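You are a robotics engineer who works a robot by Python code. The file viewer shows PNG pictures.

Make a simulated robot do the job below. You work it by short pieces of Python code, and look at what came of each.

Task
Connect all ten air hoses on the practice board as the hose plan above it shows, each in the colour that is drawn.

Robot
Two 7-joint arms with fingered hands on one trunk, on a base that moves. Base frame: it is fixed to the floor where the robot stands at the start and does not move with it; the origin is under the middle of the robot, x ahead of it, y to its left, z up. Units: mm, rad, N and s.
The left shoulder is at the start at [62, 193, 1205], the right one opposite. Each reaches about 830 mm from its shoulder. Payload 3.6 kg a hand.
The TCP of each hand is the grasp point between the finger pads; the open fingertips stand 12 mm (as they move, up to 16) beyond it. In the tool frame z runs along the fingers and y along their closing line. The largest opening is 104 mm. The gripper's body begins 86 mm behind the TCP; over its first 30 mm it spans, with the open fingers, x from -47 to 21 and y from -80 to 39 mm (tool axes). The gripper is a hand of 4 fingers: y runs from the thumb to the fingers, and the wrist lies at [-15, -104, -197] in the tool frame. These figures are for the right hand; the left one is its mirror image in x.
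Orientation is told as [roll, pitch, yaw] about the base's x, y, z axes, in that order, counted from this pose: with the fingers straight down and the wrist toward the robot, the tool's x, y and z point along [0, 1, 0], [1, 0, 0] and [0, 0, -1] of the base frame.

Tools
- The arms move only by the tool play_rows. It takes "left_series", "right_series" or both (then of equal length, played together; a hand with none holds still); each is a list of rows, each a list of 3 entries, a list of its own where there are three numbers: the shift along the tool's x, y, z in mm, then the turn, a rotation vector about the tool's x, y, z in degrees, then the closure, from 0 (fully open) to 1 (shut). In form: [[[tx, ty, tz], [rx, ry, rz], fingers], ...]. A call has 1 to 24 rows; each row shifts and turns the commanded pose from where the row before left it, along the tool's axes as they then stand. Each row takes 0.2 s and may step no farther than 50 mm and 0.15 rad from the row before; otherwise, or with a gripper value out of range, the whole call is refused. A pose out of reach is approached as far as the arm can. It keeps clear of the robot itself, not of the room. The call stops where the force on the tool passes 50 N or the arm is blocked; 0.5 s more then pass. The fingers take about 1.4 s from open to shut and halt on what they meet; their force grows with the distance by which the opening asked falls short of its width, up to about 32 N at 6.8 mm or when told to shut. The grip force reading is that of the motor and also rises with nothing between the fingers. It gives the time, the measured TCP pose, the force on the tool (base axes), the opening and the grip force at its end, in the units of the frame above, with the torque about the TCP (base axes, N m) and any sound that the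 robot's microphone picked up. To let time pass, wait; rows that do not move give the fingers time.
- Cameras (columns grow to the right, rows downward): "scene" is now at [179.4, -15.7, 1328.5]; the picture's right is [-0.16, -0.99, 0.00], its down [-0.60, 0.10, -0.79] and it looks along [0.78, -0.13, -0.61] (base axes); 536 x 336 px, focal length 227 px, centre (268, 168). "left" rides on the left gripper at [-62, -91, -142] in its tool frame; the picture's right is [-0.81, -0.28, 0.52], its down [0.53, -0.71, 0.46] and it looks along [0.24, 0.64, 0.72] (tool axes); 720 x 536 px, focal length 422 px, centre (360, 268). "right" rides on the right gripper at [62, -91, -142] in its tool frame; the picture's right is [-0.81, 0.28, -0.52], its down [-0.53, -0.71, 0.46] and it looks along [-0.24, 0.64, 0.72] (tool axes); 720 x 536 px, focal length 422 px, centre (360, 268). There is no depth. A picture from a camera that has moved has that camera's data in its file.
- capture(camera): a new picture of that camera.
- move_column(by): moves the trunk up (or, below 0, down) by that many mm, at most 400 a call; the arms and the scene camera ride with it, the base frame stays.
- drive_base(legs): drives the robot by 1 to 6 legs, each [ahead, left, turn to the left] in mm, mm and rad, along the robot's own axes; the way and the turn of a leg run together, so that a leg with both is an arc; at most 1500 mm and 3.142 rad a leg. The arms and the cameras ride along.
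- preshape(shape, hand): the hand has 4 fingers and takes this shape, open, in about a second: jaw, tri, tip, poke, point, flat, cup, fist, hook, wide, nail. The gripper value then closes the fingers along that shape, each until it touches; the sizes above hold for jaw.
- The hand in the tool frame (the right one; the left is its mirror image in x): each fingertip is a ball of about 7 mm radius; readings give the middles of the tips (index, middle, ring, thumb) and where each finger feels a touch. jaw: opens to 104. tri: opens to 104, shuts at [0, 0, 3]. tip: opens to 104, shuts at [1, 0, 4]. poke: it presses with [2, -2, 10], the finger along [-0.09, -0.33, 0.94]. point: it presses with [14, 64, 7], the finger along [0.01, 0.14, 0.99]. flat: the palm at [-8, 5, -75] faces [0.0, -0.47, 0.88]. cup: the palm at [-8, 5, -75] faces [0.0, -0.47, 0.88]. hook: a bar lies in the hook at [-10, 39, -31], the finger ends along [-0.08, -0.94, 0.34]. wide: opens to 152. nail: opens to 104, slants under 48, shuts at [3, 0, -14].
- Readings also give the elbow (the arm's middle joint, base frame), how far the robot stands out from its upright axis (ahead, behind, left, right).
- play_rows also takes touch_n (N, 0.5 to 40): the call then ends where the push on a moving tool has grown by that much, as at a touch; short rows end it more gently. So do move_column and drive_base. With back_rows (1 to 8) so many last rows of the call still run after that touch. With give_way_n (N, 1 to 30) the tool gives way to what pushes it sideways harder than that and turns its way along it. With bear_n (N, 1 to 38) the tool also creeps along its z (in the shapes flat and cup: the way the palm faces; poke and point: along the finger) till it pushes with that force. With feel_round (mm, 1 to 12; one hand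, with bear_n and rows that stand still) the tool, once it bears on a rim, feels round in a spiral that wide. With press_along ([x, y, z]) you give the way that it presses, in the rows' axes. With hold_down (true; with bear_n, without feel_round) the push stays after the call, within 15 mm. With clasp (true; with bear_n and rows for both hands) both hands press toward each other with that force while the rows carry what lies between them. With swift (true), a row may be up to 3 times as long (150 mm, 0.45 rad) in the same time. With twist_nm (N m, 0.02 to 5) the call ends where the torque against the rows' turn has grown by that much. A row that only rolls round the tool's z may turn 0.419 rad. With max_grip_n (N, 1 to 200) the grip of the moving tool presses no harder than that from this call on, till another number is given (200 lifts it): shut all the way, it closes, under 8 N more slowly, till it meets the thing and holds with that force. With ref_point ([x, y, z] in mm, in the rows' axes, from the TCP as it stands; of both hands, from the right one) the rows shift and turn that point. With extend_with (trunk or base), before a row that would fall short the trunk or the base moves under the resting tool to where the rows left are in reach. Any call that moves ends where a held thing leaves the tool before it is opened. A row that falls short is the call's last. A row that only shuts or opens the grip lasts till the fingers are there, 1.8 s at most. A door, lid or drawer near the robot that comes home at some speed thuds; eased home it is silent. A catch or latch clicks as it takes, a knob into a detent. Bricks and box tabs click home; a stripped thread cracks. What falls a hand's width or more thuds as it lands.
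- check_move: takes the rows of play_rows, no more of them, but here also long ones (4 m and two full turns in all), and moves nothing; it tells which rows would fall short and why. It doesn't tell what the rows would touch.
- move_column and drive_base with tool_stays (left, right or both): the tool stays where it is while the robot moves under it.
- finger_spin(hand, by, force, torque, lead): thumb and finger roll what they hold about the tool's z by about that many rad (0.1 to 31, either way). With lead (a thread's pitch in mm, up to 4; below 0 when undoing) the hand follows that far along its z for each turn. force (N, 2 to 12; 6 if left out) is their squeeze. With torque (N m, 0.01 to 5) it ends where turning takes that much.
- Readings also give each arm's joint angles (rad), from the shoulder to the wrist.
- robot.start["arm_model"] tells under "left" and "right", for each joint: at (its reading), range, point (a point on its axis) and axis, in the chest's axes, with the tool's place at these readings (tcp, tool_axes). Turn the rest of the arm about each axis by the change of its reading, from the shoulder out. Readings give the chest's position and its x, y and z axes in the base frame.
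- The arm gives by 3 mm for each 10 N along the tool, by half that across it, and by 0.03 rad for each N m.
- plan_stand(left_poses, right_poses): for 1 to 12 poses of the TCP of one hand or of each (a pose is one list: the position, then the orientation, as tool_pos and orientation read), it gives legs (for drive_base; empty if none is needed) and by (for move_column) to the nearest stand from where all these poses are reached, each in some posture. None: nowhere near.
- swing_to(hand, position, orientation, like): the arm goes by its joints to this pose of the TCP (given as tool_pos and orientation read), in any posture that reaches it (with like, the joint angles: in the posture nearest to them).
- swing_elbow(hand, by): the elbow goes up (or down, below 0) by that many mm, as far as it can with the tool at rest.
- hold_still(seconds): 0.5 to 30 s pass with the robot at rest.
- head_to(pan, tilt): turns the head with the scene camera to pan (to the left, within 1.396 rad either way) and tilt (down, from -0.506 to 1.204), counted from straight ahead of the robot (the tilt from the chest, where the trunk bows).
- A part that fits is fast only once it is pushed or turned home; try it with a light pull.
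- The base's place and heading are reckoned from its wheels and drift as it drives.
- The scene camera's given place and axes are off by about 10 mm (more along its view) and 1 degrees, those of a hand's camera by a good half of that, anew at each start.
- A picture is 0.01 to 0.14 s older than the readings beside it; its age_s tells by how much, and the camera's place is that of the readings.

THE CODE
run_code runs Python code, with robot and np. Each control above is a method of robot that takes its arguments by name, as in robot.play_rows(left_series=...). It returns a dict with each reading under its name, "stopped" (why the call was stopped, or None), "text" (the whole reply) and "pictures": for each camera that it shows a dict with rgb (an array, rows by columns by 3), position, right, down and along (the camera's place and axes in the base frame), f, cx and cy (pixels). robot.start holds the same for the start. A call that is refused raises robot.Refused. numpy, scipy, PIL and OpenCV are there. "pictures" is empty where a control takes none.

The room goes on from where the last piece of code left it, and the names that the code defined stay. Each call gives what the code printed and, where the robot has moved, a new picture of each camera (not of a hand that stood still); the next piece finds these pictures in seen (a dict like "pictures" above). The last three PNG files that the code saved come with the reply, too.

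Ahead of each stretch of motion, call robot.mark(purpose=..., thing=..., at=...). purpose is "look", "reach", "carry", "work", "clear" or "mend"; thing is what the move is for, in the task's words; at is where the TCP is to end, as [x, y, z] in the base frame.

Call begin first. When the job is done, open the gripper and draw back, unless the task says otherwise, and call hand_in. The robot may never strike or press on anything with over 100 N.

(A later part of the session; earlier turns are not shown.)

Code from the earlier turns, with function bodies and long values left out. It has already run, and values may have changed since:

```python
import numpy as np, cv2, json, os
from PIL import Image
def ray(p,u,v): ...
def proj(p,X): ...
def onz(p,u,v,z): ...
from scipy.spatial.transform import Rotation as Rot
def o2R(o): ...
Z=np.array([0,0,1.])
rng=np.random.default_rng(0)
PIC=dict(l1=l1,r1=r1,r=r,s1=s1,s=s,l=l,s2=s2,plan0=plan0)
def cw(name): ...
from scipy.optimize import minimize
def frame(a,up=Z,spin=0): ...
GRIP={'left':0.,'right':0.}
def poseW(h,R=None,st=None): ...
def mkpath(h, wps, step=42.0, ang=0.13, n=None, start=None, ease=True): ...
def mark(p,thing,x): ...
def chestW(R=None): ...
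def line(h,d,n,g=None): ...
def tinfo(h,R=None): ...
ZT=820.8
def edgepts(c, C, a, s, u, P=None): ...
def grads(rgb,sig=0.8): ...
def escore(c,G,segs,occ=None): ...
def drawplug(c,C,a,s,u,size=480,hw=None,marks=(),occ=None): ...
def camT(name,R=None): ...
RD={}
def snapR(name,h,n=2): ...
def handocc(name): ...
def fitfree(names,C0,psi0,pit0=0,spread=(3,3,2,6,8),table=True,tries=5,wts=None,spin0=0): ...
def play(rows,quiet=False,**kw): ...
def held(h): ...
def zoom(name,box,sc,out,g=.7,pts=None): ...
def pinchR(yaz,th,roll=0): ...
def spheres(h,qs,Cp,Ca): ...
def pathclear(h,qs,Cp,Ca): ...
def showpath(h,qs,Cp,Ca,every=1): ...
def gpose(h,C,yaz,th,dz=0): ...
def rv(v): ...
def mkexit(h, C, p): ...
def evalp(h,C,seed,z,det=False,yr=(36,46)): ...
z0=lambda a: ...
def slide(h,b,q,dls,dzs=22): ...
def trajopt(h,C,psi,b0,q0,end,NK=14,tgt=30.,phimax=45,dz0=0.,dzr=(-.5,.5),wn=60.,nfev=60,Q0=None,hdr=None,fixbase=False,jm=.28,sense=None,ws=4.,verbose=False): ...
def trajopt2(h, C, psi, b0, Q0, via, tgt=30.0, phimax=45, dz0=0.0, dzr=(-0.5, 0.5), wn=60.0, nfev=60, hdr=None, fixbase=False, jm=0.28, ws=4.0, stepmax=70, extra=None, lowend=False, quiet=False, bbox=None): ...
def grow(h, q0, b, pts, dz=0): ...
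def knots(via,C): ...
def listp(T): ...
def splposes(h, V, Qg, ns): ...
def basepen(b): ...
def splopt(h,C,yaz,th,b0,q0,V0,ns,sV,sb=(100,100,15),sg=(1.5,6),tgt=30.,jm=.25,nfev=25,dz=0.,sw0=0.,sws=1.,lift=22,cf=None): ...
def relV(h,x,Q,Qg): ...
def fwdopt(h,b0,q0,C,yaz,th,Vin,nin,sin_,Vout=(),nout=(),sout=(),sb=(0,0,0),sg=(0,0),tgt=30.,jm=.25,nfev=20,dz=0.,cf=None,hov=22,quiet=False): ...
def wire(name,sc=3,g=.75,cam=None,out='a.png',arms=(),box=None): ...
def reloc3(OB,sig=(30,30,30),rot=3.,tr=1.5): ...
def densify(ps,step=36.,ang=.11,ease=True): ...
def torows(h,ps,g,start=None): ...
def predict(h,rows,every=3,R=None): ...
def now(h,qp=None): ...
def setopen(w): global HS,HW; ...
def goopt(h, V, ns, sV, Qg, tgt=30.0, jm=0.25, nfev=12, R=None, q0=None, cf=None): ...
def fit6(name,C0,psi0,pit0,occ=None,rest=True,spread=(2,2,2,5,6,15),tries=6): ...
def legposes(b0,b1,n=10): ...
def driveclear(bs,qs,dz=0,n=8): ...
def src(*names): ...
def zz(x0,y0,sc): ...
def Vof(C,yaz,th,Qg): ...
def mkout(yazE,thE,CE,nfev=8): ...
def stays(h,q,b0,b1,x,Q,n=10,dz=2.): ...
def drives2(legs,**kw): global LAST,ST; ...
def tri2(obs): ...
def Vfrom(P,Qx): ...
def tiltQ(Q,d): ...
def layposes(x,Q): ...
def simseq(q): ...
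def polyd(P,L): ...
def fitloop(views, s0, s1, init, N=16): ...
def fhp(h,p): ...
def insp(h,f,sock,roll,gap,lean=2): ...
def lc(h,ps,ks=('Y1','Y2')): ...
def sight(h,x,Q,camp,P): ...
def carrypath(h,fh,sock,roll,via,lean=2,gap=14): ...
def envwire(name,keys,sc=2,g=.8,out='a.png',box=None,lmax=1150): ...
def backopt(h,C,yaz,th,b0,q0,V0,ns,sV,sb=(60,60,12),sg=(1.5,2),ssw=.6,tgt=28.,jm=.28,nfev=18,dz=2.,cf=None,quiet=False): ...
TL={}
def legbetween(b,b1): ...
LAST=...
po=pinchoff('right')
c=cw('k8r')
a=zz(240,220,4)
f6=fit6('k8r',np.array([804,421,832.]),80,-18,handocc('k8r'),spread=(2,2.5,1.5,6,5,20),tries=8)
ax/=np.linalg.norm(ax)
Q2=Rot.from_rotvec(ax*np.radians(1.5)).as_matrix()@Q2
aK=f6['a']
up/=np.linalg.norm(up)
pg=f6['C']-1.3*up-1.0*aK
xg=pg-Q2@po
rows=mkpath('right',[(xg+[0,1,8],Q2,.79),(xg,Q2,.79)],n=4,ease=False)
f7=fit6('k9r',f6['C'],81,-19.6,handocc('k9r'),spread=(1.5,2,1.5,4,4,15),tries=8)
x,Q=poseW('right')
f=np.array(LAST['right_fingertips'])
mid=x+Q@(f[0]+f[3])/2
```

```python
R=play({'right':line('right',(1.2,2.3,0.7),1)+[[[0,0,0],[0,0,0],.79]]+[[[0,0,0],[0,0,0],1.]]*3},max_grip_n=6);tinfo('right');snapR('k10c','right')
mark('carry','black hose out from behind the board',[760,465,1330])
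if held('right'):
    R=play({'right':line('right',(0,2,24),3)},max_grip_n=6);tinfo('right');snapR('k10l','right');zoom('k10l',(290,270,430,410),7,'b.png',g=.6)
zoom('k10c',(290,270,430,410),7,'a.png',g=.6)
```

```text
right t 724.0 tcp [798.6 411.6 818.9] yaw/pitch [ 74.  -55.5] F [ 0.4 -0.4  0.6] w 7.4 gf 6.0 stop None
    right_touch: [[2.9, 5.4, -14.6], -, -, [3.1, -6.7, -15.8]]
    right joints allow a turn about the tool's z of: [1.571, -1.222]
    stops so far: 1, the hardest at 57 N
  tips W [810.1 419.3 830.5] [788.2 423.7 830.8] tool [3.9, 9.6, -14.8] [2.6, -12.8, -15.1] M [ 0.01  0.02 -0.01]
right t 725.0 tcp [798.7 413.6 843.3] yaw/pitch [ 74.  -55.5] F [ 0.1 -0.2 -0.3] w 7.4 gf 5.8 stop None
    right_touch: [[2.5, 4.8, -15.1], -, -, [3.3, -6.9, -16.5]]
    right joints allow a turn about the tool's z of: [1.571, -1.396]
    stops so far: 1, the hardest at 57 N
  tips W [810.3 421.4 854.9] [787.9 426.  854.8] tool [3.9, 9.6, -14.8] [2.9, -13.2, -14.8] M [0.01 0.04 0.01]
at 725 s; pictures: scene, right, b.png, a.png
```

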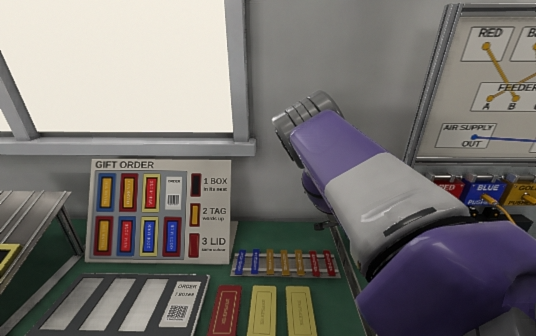

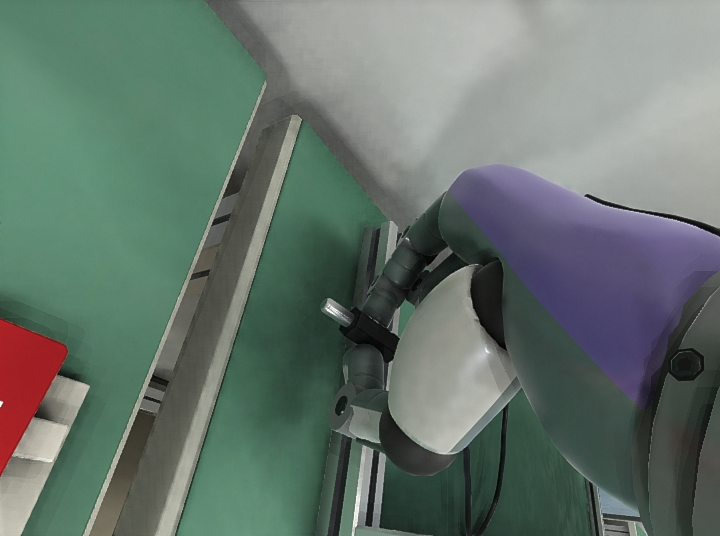

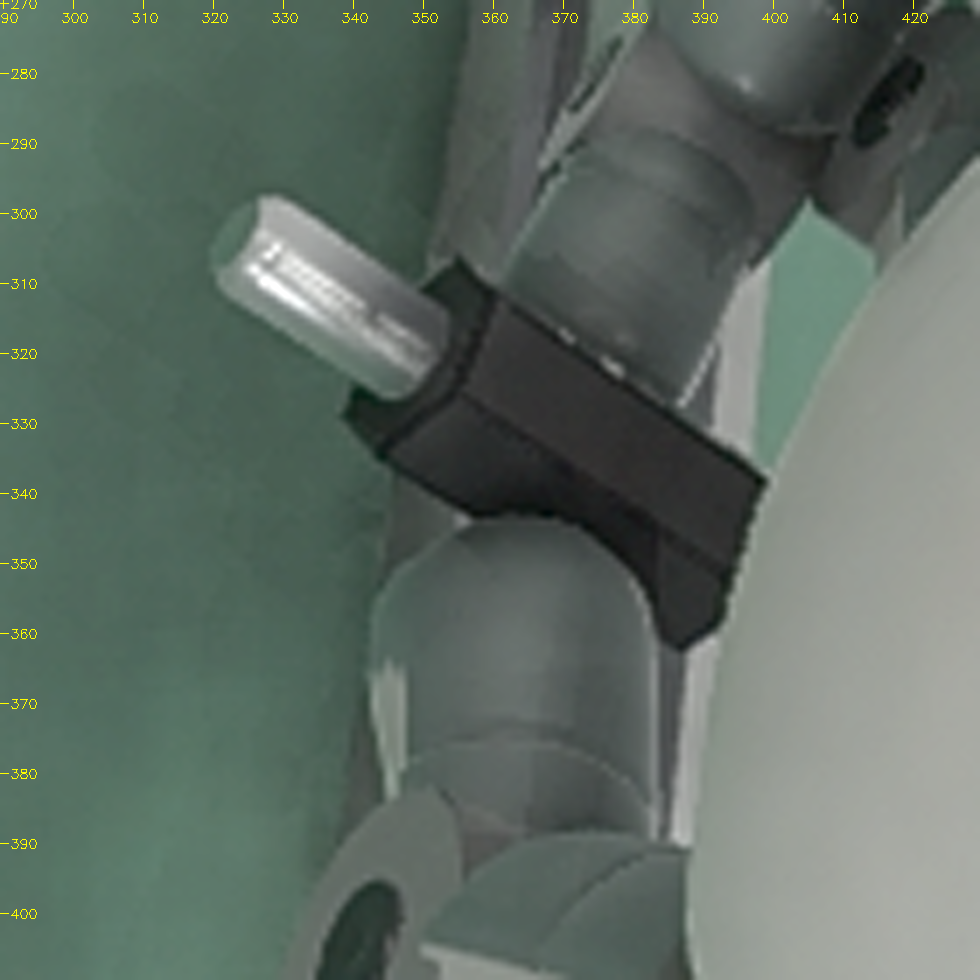

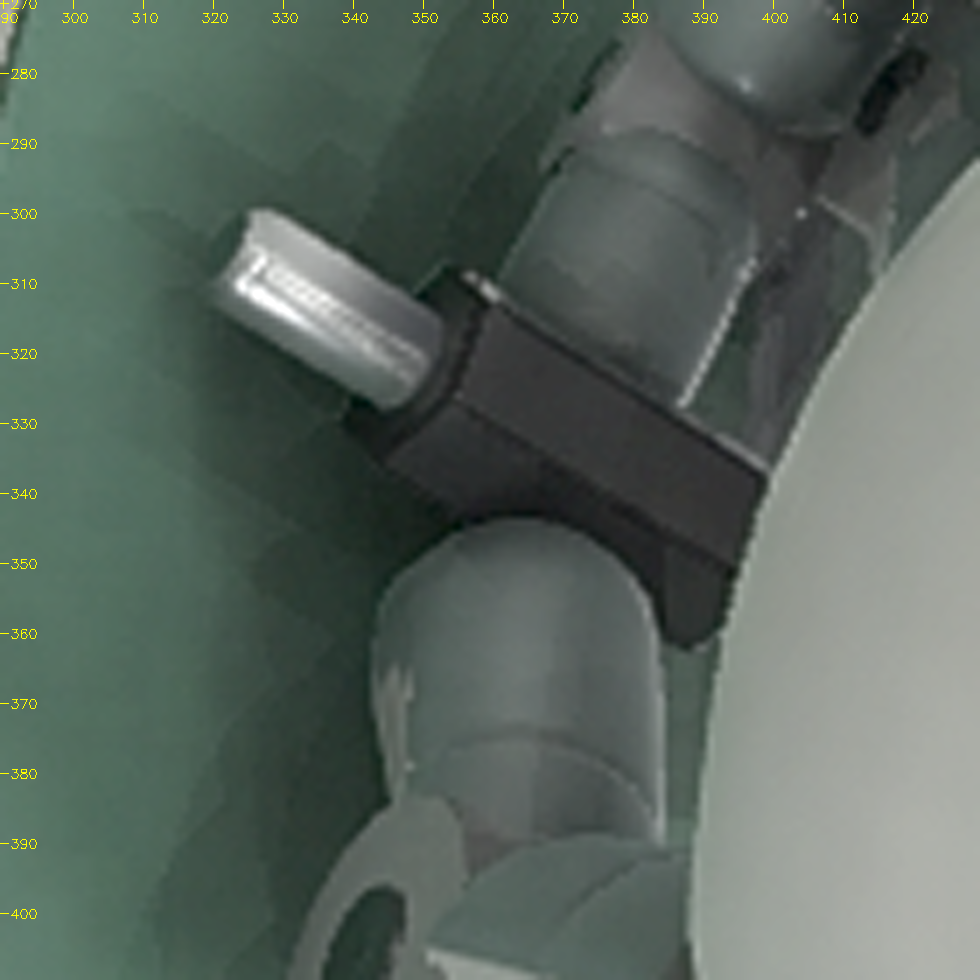

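```python
setopen(12);Cp,Ca=chestW();x,Q=poseW('right');Qg=TL['d']['Qg']
V=TL['d']['V'][1:].copy();V[:,0]-=6;V[0,:3]=[802,430,910];V[1,1]=448;V[2,1]=460;V[3,1]=466
sV=np.array([[6,6,0,3,3,3],[8,8,0,6,6,6],[10,8,0,8,8,8],[15,6,8,8,8,8]],float)
Tl=goopt('right',V,[2,4,4,2],sV,Qg,tgt=42,jm=.28,nfev=10);showpath('right',Tl['qs'],Cp,Ca);print(Tl['V'].round(0))
```

```text
cost 187 min clear 38.6 rail 21.2 qE [ 2.7  -0.02  1.41  1.48 -2.6  -0.89 -0.1 ] margin 0.14
0 tcp [799. 414. 843.] elb [ 592.  638. 1256.] q [ 2.28  0.62  2.43  1.58 -2.5   0.25 -0.32] itip/footL 21 idip/footL 24 ttip/footL 27 tb 27.3
1 tcp [798. 418. 868.] elb [ 586.  652. 1271.] q [ 2.32  0.56  2.35  1.59 -2.46  0.13 -0.33] itip/footL 39 tip_j/board 42 idip/footL 43 tb 53.1
2 tcp [798. 421. 898.] elb [ 578.  663. 1290.] q [ 2.38  0.51  2.27  1.63 -2.45  0.05 -0.34] tip_j/board 46 tmid/board 53 ipip/wall 54 tb 84.6
3 tcp [800. 425. 939.] elb [ 565.  677. 1313.] q [ 2.44  0.43  2.18  1.67 -2.46 -0.01 -0.34] tip_j/board 50 ipip/wall 52 ikn/wall 54 tb 124.3
4 tcp [803. 429. 988.] elb [ 548.  699. 1331.] q [ 2.48  0.33  2.08  1.7  -2.46 -0.09 -0.35] ipip/wall 50 mpip/wall 52 ikn/wall 52 tb 172.2
5 tcp [ 807.  432. 1040.] elb [ 529.  717. 1347.] q [ 2.52  0.24  1.98  1.72 -2.48 -0.17 -0.35] ipip/wall 47 mpip/wall 49 ikn/wall 50 tb 222.9
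6 tcp [ 808.  436. 1090.] elb [ 512.  726. 1364.] q [ 2.56  0.17  1.89  1.72 -2.51 -0.25 -0.37] ipip/wall 46 mpip/wall 48 ikn/wall 49 tb 271.4
7 tcp [ 807.  439. 1137.] elb [ 496.  731. 1380.] q [ 2.61  0.12  1.81  1.7  -2.53 -0.35 -0.36] ipip/wall 48 mpip/wall 51 ikn/wall 52 tb 317.9
8 tcp [ 803.  442. 1185.] elb [ 482.  738. 1390.] q [ 2.63  0.07  1.71  1.67 -2.54 -0.45 -0.32] ipip/wall 53 ikn/wall 57 mpip/wall 57 tb 364.5
9 tcp [ 797.  445. 1230.] elb [ 471.  743. 1396.] q [ 2.65  0.03  1.62  1.63 -2.55 -0.56 -0.27] ipip/wall 60 ikn/wall 64 mpip/wall 65 tb 408.2
10 tcp [ 790.  448. 1269.] elb [ 464.  745. 1400.] q [ 2.65  0.01  1.54  1.57 -2.57 -0.67 -0.21] rtip/board 68 ipip/wall 68 ikn/wall 72 tb 446.2
11 tcp [ 779.  452. 1301.] elb [ 458.  744. 1407.] q [ 2.67 -0.01  1.47  1.52 -2.59 -0.78 -0.16] rtip/board 63 rpip/board 69 back2/board 70 tb 478.0
12 tcp [ 765.  456. 1328.] elb [ 450.  742. 1415.] q [ 2.7  -0.02  1.41  1.48 -2.6  -0.89 -0.1 ] rpip/board 53 rkn/board 58 back2/board 59 tb 505.1
[[ 799.  423.  855.   -2.   -1.    0.]
 [ 800.  430.  910.   -2.    2.   -2.]
 [ 809.  446. 1100.   -9.   -1.   -1.]
 [ 791.  458. 1280.   -7.   -9.  -11.]
 [ 766.  465. 1339.   -2.  -12.  -19.]]
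at 725 s; pictures: none, as the robot has not moved
```

```python
ps=densify(Tl['ps'][:8],step=19,ang=.05);rows=torows('right',ps,1.);print(len(rows));qp=predict('right',rows,0)
print(robot.check_move(right_series=rows)['text'][:200])
R=play({'right':rows},max_grip_n=6);tinfo('right');now('right',qp[-1]);snapR('k11r','right');snapR('k11s','scene');zoom('k11r',(240,220,500,480),4,'a.png',g=.7)
```

```text
17
  least clearance 40.1 rail 27.2 bench 99.0 joint margin 0.17 err 1.2
every row is in reach
right fingertips at the last pose, as now bent (base frame): [[1262.0, 227.0, 1147.0], [1263.0, 249.0, 1190.0], [1253.0, 244.0, 1205.0], [1247.0, 244.0, 1147.0]]
right t 729.2 tcp [ 807.5  441.1 1136.7] yaw/pitch [ 66.6 -62.2] F [ 0.2  0.5 -0.1] w 7.4 gf 6.1 stop None
    right_touch: [[3.3, 5.1, -16.0], -, -, [2.5, -6.3, -16.2]]
    right joints allow a turn about the tool's z of: [1.92, -2.094]
    stops so far: 1, the hardest at 57 N
  tips W [ 819.2  449.9 1147.4] [ 798.1  455.2 1146.5] tool [3.9, 9.6, -14.8] [3.1, -12.1, -15.1] M [ 0.02 -0.02  0.01]
0 tcp [ 807.  442. 1137.] elb [ 498.  739. 1370.] q [ 2.57  0.11  1.78  1.7  -2.43 -0.38 -0.43] ipip/wall 48 mpip/wall 50 ikn/wall 51 tb 318.2
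  joints - predicted [-0.04 -0.01 -0.03 -0.01  0.1  -0.04 -0.07] elbow off 12.6
at 730 s; pictures: scene, right, a.png
```

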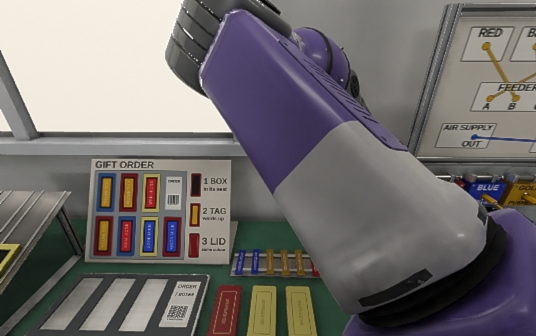

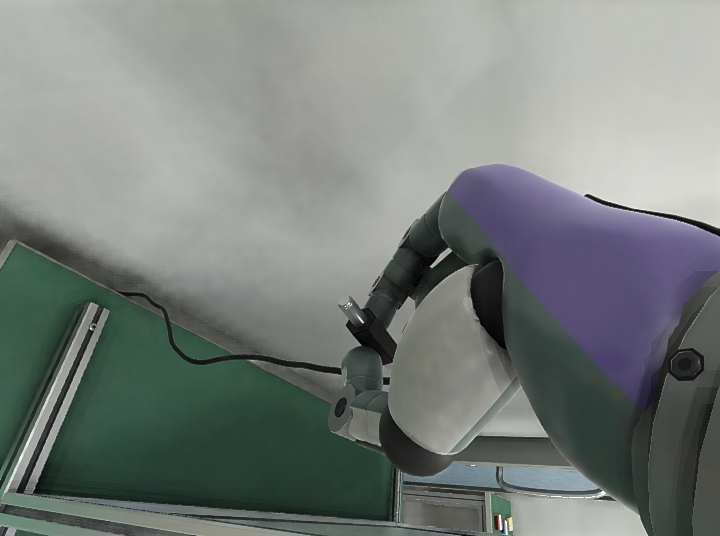

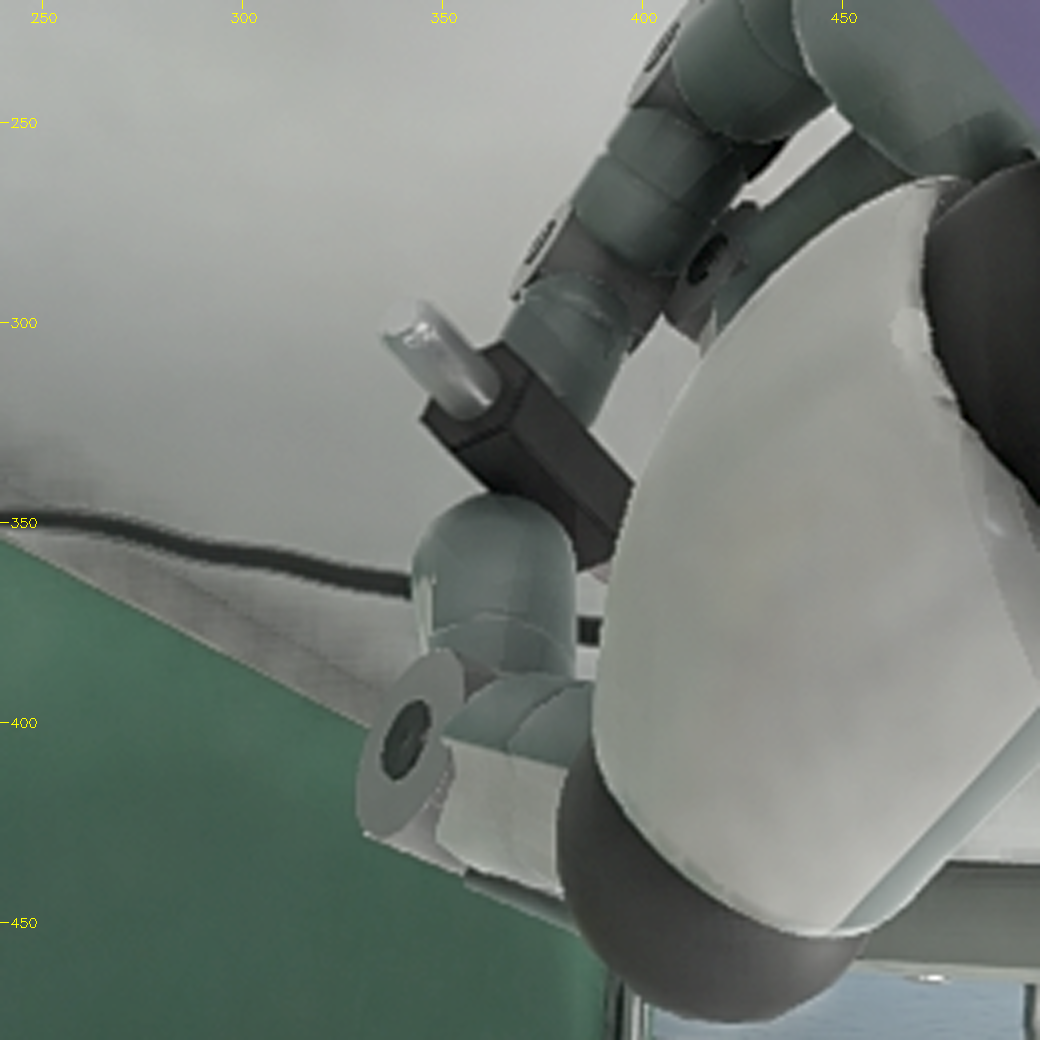

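```python
zoom('k11r',(60,240,260,400),6,'a.png',g=.7);wire('k11r',sc=2,out='b.png')
c=cw('k11r');print(c['position']);print(onz(c,119,293,ZT),onz(c,140,295,ZT))
zoom('k11s',(300,150,440,290),8,'c.png',g=.7)
```

```text
[ 747.64  600.28 1218.48]
[909.53 364.94 820.8 ] [917.99 342.91 820.8 ]
at 730 s; pictures: a.png, b.png, c.png
```

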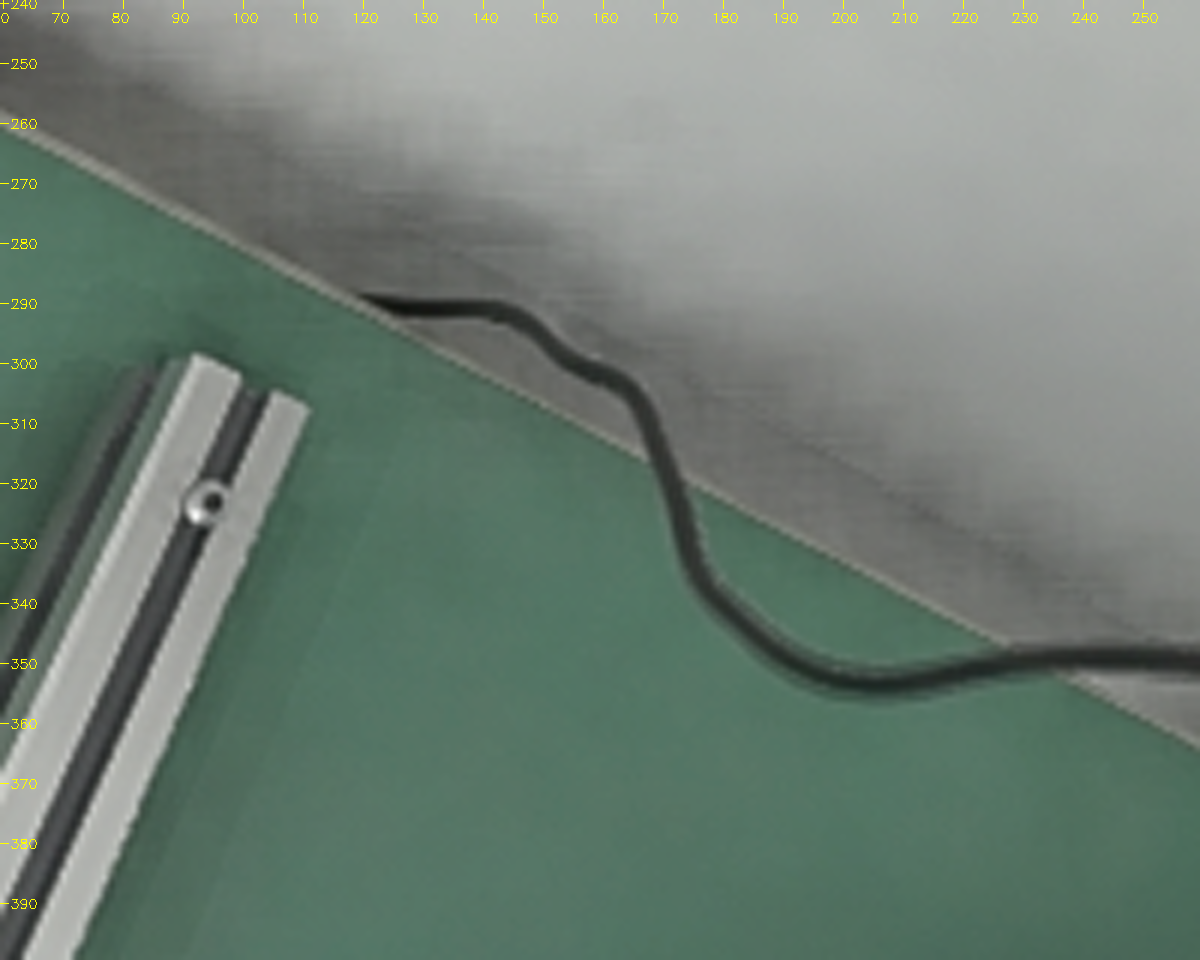

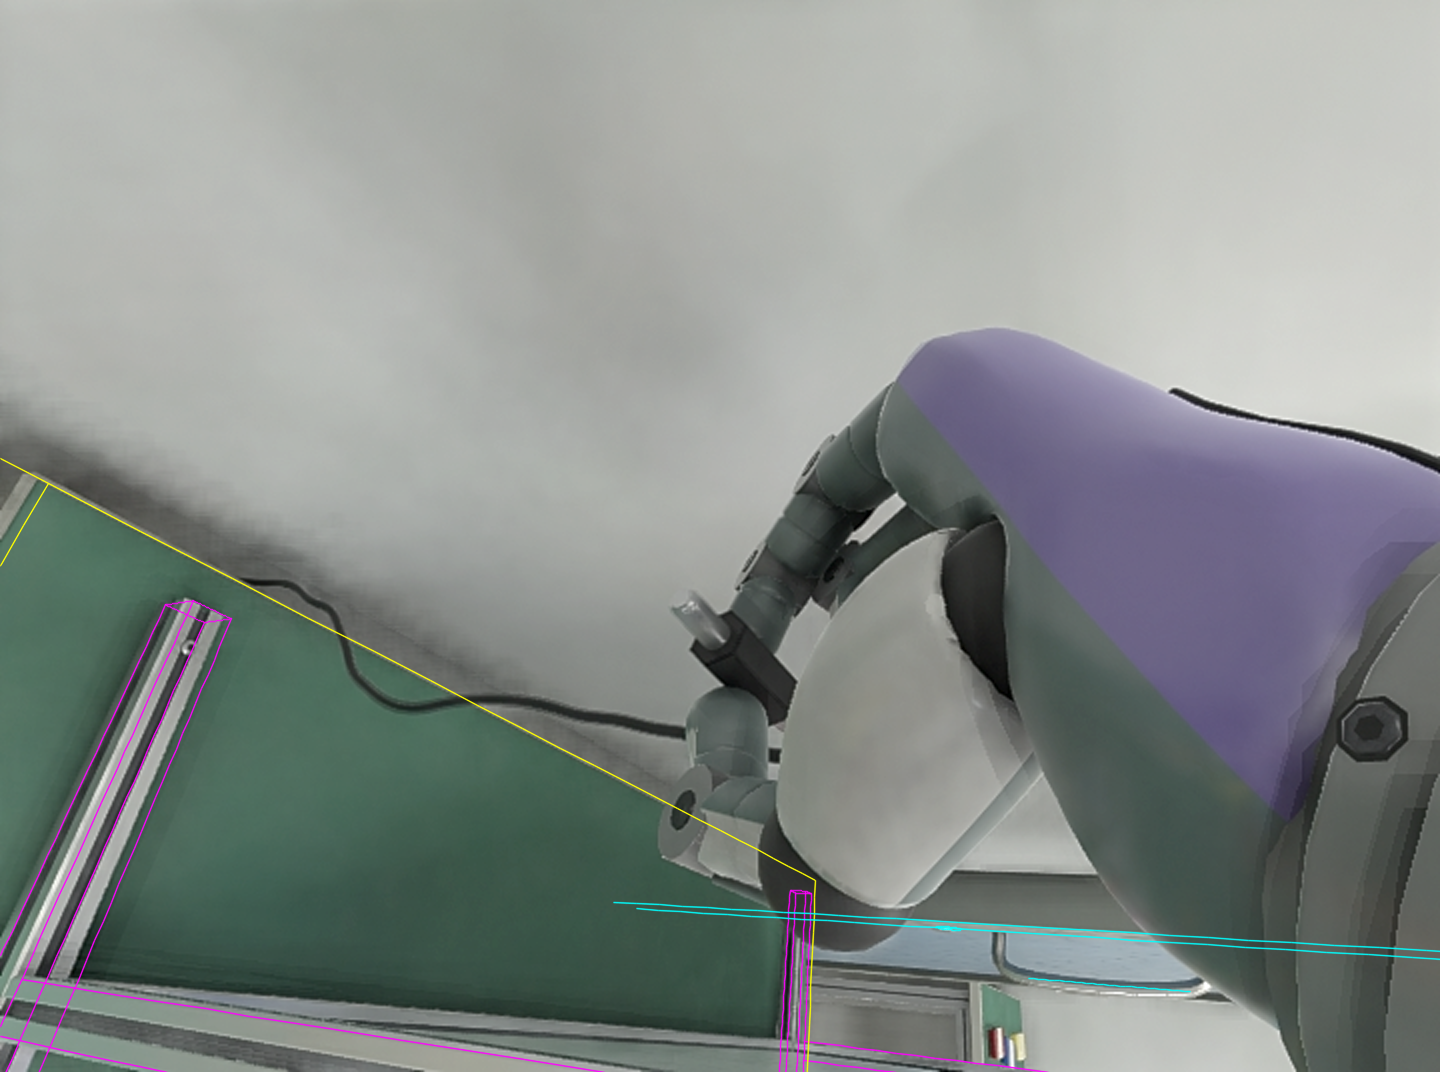

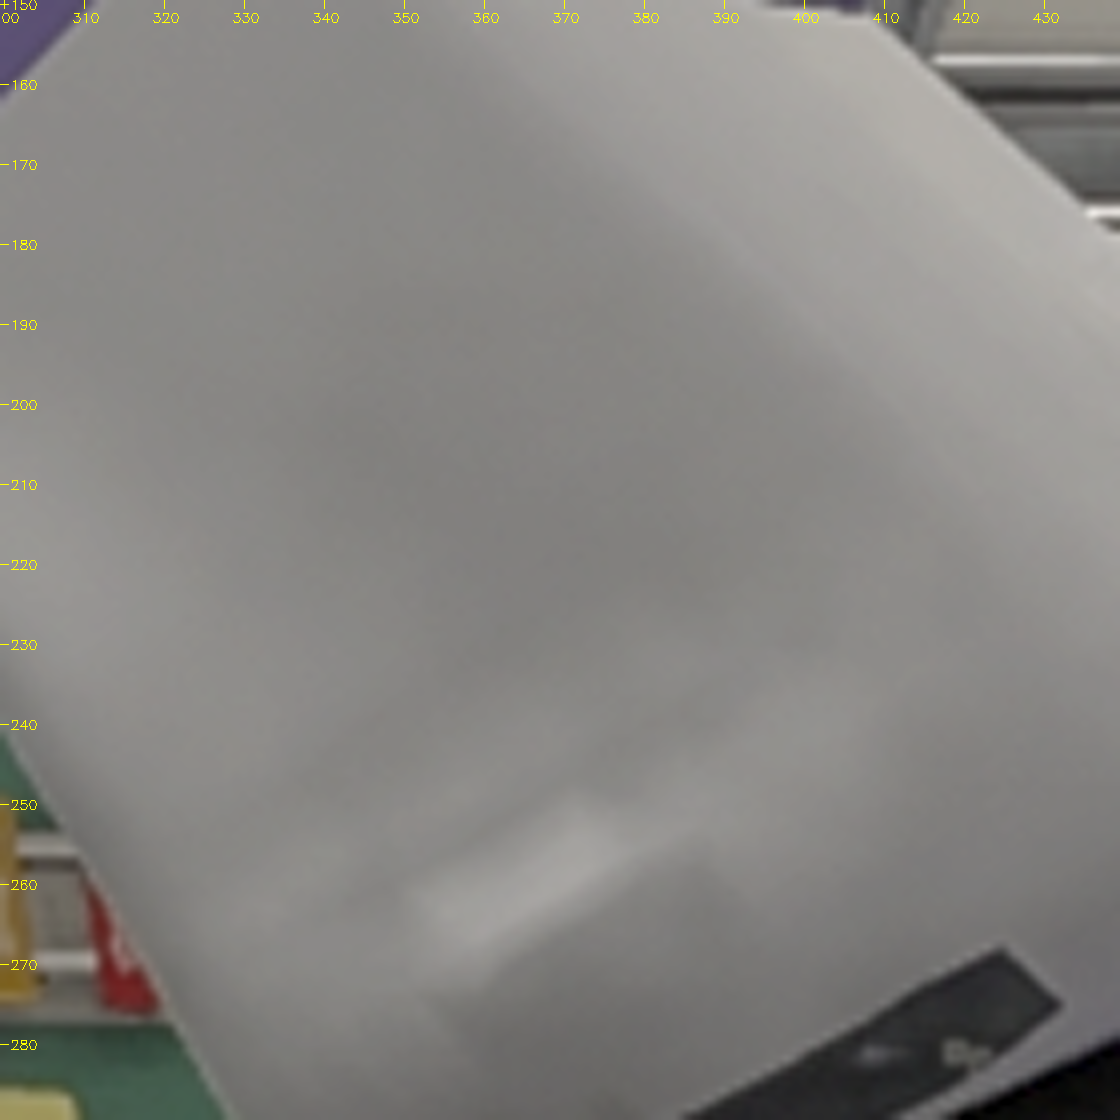

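```python
Cp,Ca=chestW()
V=np.array([[818,452,1215,-8,-4,-5],[820,456,1275,-7,-8,-8]],float);sV=np.array([[4,5,0,5,5,5],[4,5,0,6,6,6]],float)
Tl2=goopt('right',V,[3,3],sV,Qg,tgt=34,jm=.28,nfev=8);showpath('right',Tl2['qs'],Cp,Ca);print(Tl2['V'].round(0))
ps=densify(Tl2['ps'][:4],step=8,ang=.03,ease=False);rows=torows('right',ps,1.);print(len(rows));qp=predict('right',rows,0)
if 'every row' in robot.check_move(right_series=rows)['text']:
    R=play({'right':rows},max_grip_n=6,touch_n=2.5);tinfo('right');now('right',qp[-1]);snapR('k12r','right');zoom('k12r',(0,200,300,420),4,'a.png',g=.7)
```

```text
cost 0 min clear 38.4 rail 304.1 qE [ 2.62  0.09  1.53  1.46 -2.49 -0.7  -0.28] margin 0.34
0 tcp [ 807.  442. 1138.] elb [ 498.  739. 1370.] q [ 2.57  0.11  1.77  1.7  -2.43 -0.38 -0.43] ipip/wall 48 mpip/wall 50 ikn/wall 51 tb 318.3
1 tcp [ 811.  442. 1161.] elb [ 496.  738. 1373.] q [ 2.57  0.1   1.72  1.65 -2.44 -0.46 -0.4 ] ipip/wall 43 mpip/wall 47 ikn/wall 47 tb 341.2
2 tcp [ 815.  442. 1183.] elb [ 495.  736. 1376.] q [ 2.58  0.1   1.68  1.6  -2.46 -0.52 -0.38] ipip/wall 40 ikn/wall 43 mpip/wall 44 tb 363.2
3 tcp [ 817.  442. 1204.] elb [ 493.  735. 1380.] q [ 2.59  0.1   1.63  1.56 -2.47 -0.58 -0.36] ipip/wall 39 ikn/wall 42 mpip/wall 42 tb 384.3
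4 tcp [ 818.  443. 1225.] elb [ 491.  733. 1384.] q [ 2.6   0.1   1.6   1.52 -2.48 -0.62 -0.33] ipip/wall 38 ikn/wall 41 mpip/wall 42 tb 404.4
5 tcp [ 819.  444. 1245.] elb [ 489.  732. 1388.] q [ 2.61  0.09  1.56  1.49 -2.49 -0.67 -0.31] ipip/wall 38 ikn/wall 42 mpip/wall 43 tb 423.7
6 tcp [ 819.  446. 1264.] elb [ 486.  732. 1391.] q [ 2.62  0.09  1.53  1.46 -2.49 -0.7  -0.28] ipip/wall 38 ikn/wall 42 mpip/wall 44 tb 442.0
[[ 808.  452. 1148.   -9.   -2.   -2.]
 [ 818.  452. 1215.   -8.   -4.   -5.]
 [ 820.  456. 1275.   -7.   -8.   -8.]]
9
  least clearance 39.1 rail 311.5 bench 99.0 joint margin 0.37 err 0.1
right t 737.3 tcp [ 815.9  442.4 1204.8] yaw/pitch [ 59.6 -60.2] F [ 0.6 -0.3 -0.3] w 3.4 gf 4.2 stop None
    right_touch: [[0.0, 3.3, -13.3], [-3.4, 2.9, -32.3], -, [-0.9, -4.5, -16.3]]
    right joints allow a turn about the tool's z of: [1.745, -1.745]
    stops so far: 1, the hardest at 57 N
  tips W [ 825.5  451.  1215.5] [ 808.1  456.2 1214.4] tool [4.0, 7.6, -14.4] [2.9, -10.6, -14.9] M [0.03 0.03 0.04]
0 tcp [ 815.  442. 1206.] elb [ 493.  740. 1375.] q [ 2.56  0.09  1.61  1.58 -2.41 -0.58 -0.39] ipip/wall 40 ikn/wall 44 mpip/wall 44 tb 385.3
  joints - predicted [-0.03 -0.01 -0.02  0.02  0.06 -0.   -0.04] elbow off 9.6
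at 737 s; pictures: scene, right, a.png
```

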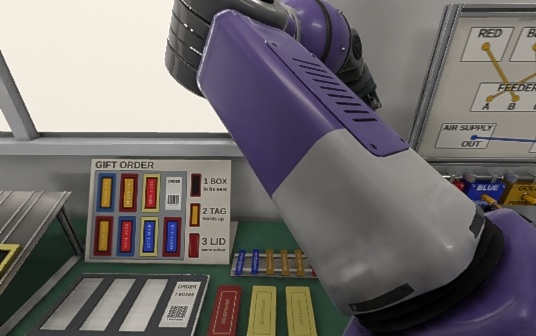

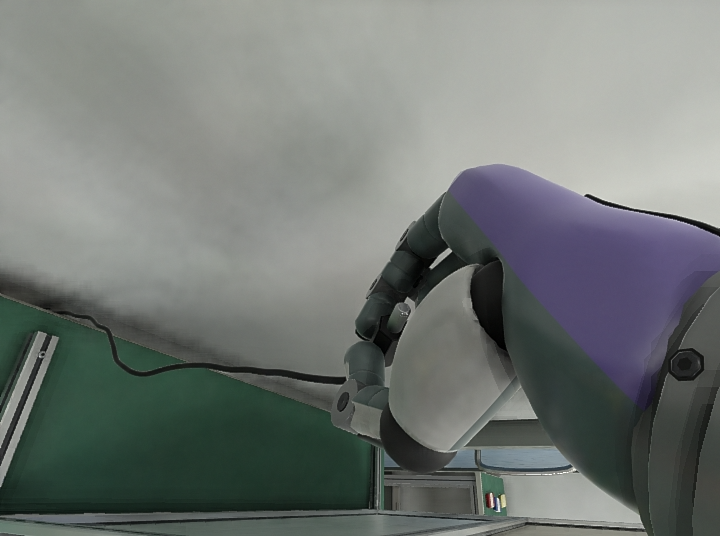

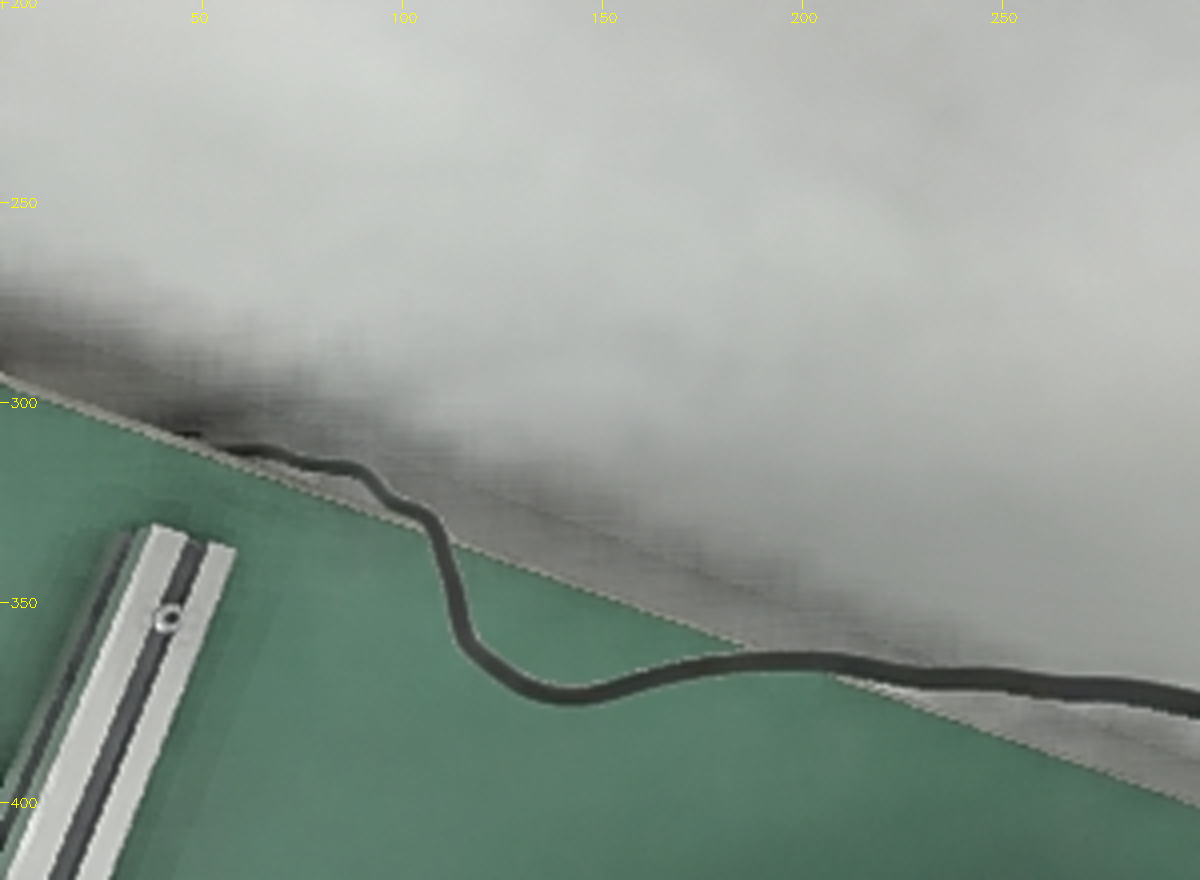

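```python
snapR('k12r','right',4);zoom('k12r',(320,260,460,400),8,'a.png',g=.5);zoom('k12r',(10,280,130,360),9,'b.png',g=.55)
print(LAST['right_fingertips'],LAST['right_touch']);x,Q=poseW('right');print(Q.round(2),'gravity in tool',(Q.T@-Z).round(2))
c=cw('k12r');print(onz(c,50,310,ZT))
for k in PIC:
    if k in RD and k.startswith('y') and 'left_touch' in RD[k]:
        R_=RD[k];print(k,R_['left_grip_width'],R_['left_gripper_force'],R_['left_touch'],(o2R(R_['left_orientation']).T@-Z).round(2))
```

```text
[[4.0, 7.6, -14.4], [-7.8, -4.0, -54.9], [-25.5, -5.7, -62.4], [2.9, -10.6, -14.9]] [[0.0, 3.3, -13.3], [-3.4, 2.9, -32.3], None, [-0.9, -4.5, -16.3]]
[[ 0.33  0.94 -0.08]
 [ 0.78 -0.32 -0.55]
 [-0.54  0.12 -0.83]] gravity in tool [ 0.54 -0.12  0.83]
[915.22 381.78 820.8 ]
y3O 70.2 0.1 [None, None, None, [4.4, -46.0, 10.3]] [0.47 0.   0.88]
y3c 10.2 5.2 [[-0.1, 11.6, -9.7], None, None, [0.2, -11.6, -9.3]] [0.47 0.   0.88]
y3l 7.6 2.6 [[-1.5, 5.3, -11.7], None, None, [-2.3, -8.1, -11.8]] [0.47 0.01 0.88]
y3ph 6.1 3.1 [[-1.0, 4.3, -8.7], None, None, [-1.2, -7.2, -11.1]] [0.24 0.58 0.78]
y3po 6.1 3.1 [[-1.0, 4.3, -8.7], None, None, [-1.2, -7.2, -11.1]] [0.24 0.58 0.78]
y3qh 5.6 3.3 [[-0.2, 4.9, -9.1], None, None, [-1.8, -7.5, -9.3]] [0.18 0.57 0.8 ]
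y3qo 5.6 3.3 [[-0.2, 4.9, -9.1], None, None, [-1.8, -7.5, -9.3]] [0.18 0.57 0.8 ]
y3rh 5.5 2.7 [[-1.0, 3.8, -9.7], None, None, [-3.7, -7.1, -9.6]] [0.18 0.57 0.8 ]
y3ro 5.5 2.7 [[-1.0, 3.8, -9.7], None, None, [-3.7, -7.1, -9.6]] [0.18 0.57 0.8 ]
y3sh 3.6 25.9 [[-1.7, 4.3, -8.9], None, None, [-2.1, -7.8, -9.3]] [0.23 0.57 0.79]
y3so 3.6 25.9 [[-1.7, 4.3, -8.9], None, None, [-2.1, -7.8, -9.3]] [0.23 0.57 0.79]
y3sxh 3.5 25.7 [[-4.8, 3.3, -9.4], None, None, [-6.5, -8.5, -9.1]] [0.24 0.57 0.78]
y3sxo 3.5 25.7 [[-4.8, 3.3, -9.4], None, None, [-6.5, -8.5, -9.1]] [0.24 0.57 0.78]
at 737 s; pictures: a.png, b.png
```

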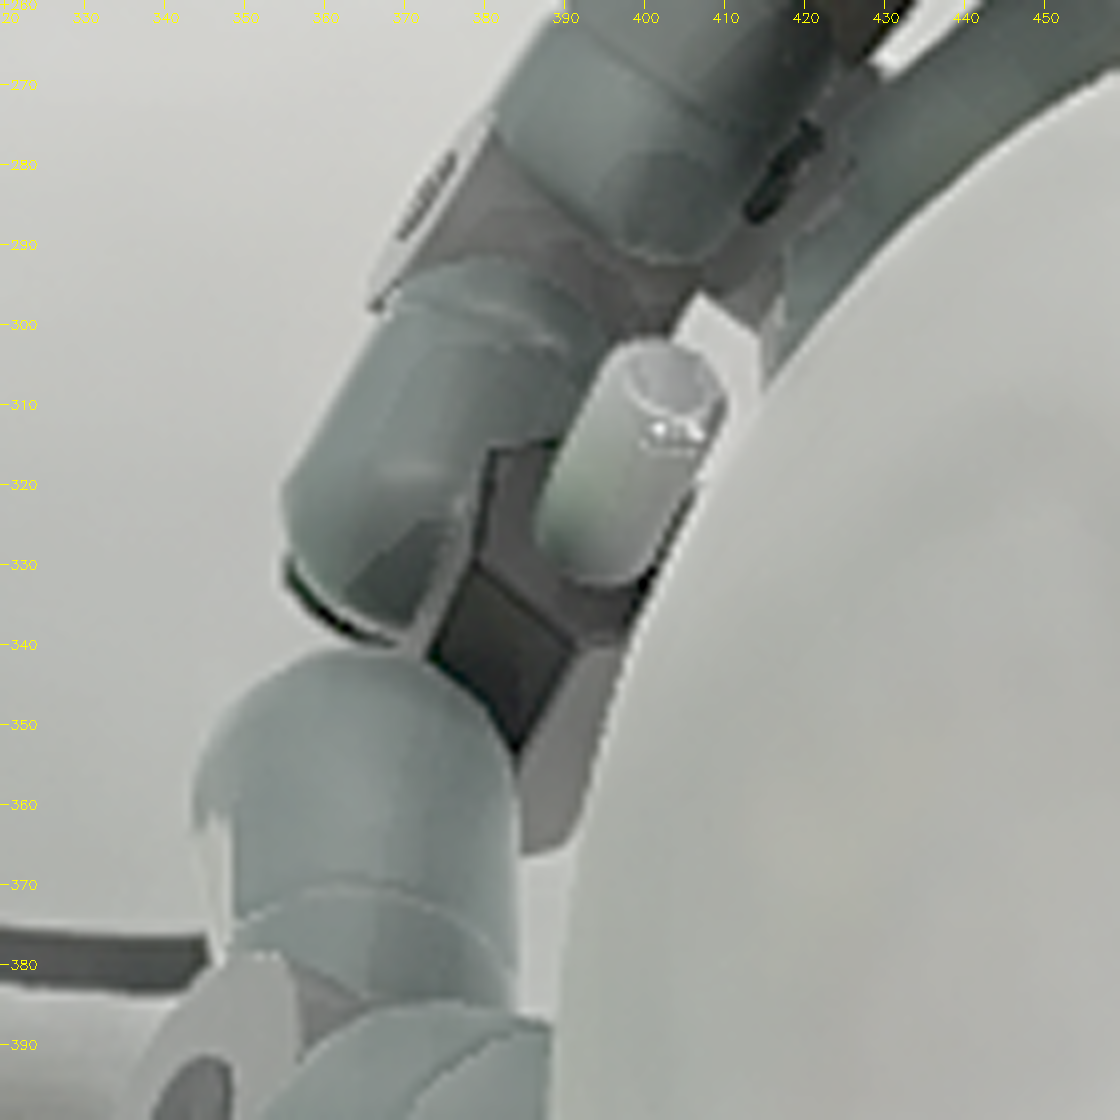

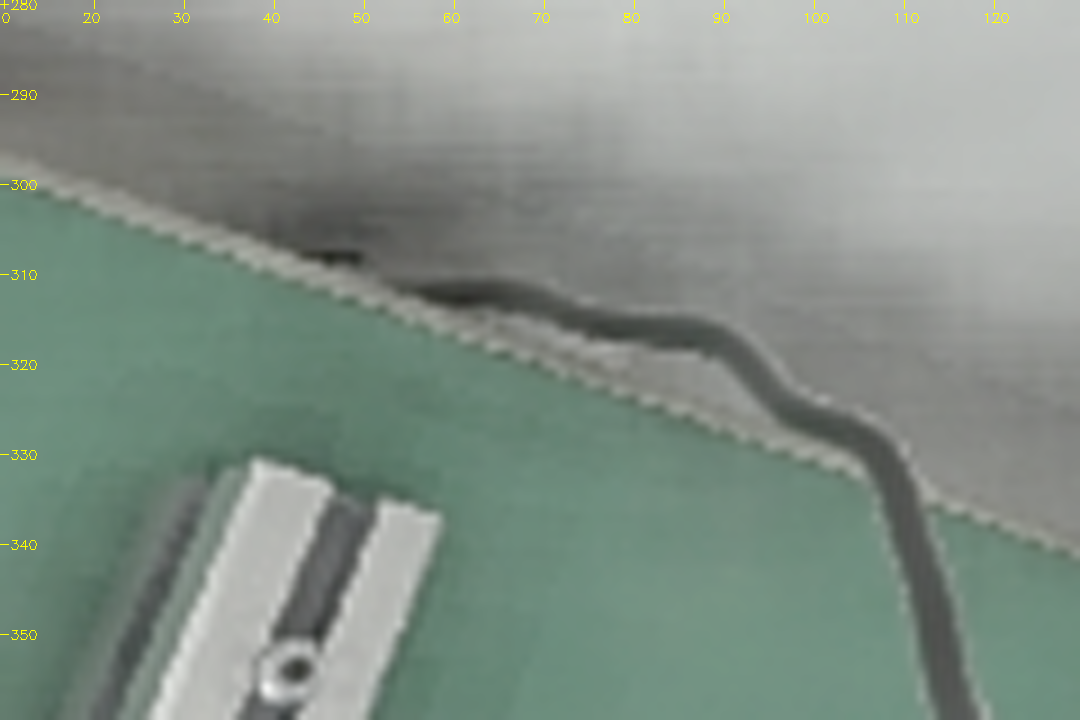

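```python
for k in PIC:
    if k in RD and 'left_touch' in RD[k] and RD[k]['left_touch'][1] is not None:
        R_=RD[k];print(k,R_['time_s'],R_['left_grip_width'],R_['left_gripper_force'],R_['left_touch'],(o2R(R_['left_orientation']).T@-Z).round(2))
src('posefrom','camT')
ct=camT('k12r',LAST);a=zz(320,260,8)
def fitT(name,R_,C0,a0,n=600):
    c=camT(name,R_);f=np.array(R_['right_fingertips']);G1=grads(c['rgb'],1.6);G=grads(c['rgb'],.8)
    occ=[(proj(c,f[3]),proj(c,f[3]+[0,-15,-3]),19.),(np.array([450,330.]),np.array([440,415.]),52.)]
    def ps(x):
        aa=Rot.from_rotvec(np.radians(x[3:5])@np.array([[0,1,0],np.cross(a0,[0,1,0])])).apply(a0);return (C0+x[:3],)+frame(aa,np.array([1.,0,0]),np.radians(x[5]))
    def cost(x,lv=1): return -escore(c,(G1,G)[lv],edgepts(c,*ps(x)),occ)+.3*(x[:3]**2).sum()
    cand=sorted([(cost(x,0),i,x) for i,x in enumerate(rng.normal(size=(n,6))*[2,2,3,8,8,25])]);res=[]
    for _,_,x in cand[:8]:
        for lv,st in((0,1),(1,.5)): x=minimize(cost,x,args=(lv,),method='Nelder-Mead',options=dict(initial_simplex=np.vstack([x,x+st*np.diag([1,1,1,4,4,8.])]),xatol=.05,fatol=.1,maxfev=400)).x
        res.append((cost(x),x))
    res.sort(key=lambda r:r[0])
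    for cc,x in res[:4]: p=ps(x);print(round(cc),p[0].round(1),p[1].round(2))
    p=ps(res[0][1]);Image.fromarray(drawplug(c,*p,marks=[f[0],f[3]])).save('a.png');return p
o,d1=ray(ct,*a(675,380));o,d2=ray(ct,*a(595,530));d1/=np.linalg.norm(d1);d2/=np.linalg.norm(d2)
for s in (150,155,160,165):
    P2=o+d2*s;t=min(np.linspace(s-13,s,100),key=lambda t:abs(np.linalg.norm(o+d1*t-P2)-13));aa=(o+d1*t-P2)/13;print(s,P2.round(1),aa.round(2),(P2-aa*12.25).round(1))
```

```text
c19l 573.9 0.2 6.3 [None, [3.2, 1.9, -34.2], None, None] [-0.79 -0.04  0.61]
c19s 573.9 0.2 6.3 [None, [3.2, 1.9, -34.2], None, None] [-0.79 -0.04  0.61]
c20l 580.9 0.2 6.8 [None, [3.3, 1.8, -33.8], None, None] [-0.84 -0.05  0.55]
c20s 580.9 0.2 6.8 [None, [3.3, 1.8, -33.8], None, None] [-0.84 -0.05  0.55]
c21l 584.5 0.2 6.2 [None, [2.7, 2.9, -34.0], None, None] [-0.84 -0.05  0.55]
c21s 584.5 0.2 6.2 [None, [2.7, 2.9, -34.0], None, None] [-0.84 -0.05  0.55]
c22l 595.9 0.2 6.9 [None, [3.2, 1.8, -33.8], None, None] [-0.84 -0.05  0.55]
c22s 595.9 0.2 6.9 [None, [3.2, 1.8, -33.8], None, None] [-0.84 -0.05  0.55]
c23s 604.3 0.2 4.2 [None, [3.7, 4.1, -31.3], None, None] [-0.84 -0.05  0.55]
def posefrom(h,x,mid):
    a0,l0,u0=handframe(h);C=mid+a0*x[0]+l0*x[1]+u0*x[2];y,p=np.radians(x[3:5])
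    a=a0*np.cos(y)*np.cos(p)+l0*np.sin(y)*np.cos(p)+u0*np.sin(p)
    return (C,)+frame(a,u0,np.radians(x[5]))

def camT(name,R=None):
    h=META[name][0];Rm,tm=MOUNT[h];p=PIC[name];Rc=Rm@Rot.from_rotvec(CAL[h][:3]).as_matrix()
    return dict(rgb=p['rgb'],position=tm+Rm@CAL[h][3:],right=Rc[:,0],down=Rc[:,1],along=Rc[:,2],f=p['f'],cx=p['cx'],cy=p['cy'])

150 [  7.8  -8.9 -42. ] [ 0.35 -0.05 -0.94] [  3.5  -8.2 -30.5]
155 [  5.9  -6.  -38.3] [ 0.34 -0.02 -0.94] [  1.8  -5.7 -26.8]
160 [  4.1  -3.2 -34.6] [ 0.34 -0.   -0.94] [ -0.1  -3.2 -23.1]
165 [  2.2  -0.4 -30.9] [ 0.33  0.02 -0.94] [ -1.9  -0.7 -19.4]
at 737 s; pictures: none, as the robot has not moved
```

```python
Cp,Ca=chestW();x,Q=poseW('right');Q3=tiltQ(Q,-17);print((Q3.T@-Z).round(2),(tiltQ(Q,17).T@-Z).round(2))
V=np.array([[816,458,1250,*(relV('right',x,tiltQ(Q,-9),Q)[3:])],[806,468,1300,*(relV('right',x,Q3,Q)[3:])]],float);print(V.round(0))
Tl3=goopt('right',V,[3,3],0,Q,nfev=0);showpath('right',Tl3['qs'],Cp,Ca,2)
ps=densify(Tl3['ps'],step=10,ang=.04);rows=torows('right',ps,1.);print(len(rows));qp=predict('right',rows,0)
print(robot.check_move(right_series=rows)['text'][:200])
```

```text
[ 0.76 -0.12  0.64] [ 0.27 -0.12  0.96]
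[[ 816.  458. 1250.   -8.    3.   -1.]
 [ 806.  468. 1300.  -16.    5.   -2.]]
cost 0 min clear 40.1 rail 371.8 qE [ 2.44  0.03  1.41  1.41 -2.6  -0.8  -0.34] margin 0.26
0 tcp [ 815.  442. 1206.] elb [ 493.  740. 1375.] q [ 2.56  0.09  1.61  1.58 -2.41 -0.58 -0.39] ipip/wall 40 ikn/wall 44 mpip/wall 44 tb 385.3
2 tcp [ 815.  444. 1228.] elb [ 495.  752. 1359.] q [ 2.49  0.07  1.54  1.52 -2.47 -0.65 -0.36] ipip/wall 40 ikn/wall 42 mpip/wall 43 tb 405.9
4 tcp [ 812.  449. 1256.] elb [ 495.  759. 1350.] q [ 2.45  0.05  1.48  1.46 -2.53 -0.73 -0.34] ipip/wall 41 ikn/wall 43 mpip/wall 44 tb 433.0
6 tcp [ 804.  455. 1293.] elb [ 490.  765. 1349.] q [ 2.44  0.03  1.41  1.41 -2.6  -0.8  -0.34] ipip/wall 49 ikn/wall 50 mpip/wall 52 tb 468.1
11
  least clearance 40.2 rail 374.9 bench 99.0 joint margin 0.26 err 0.3
every row is in reach
right fingertips at the last pose, as now bent (base frame): [[1267.0, 243.0, 1300.0], [1275.0, 269.0, 1334.0], [1268.0, 269.0, 1351.0], [1255.0, 257.0, 1299.0]]
at 737 s; pictures: scene
```

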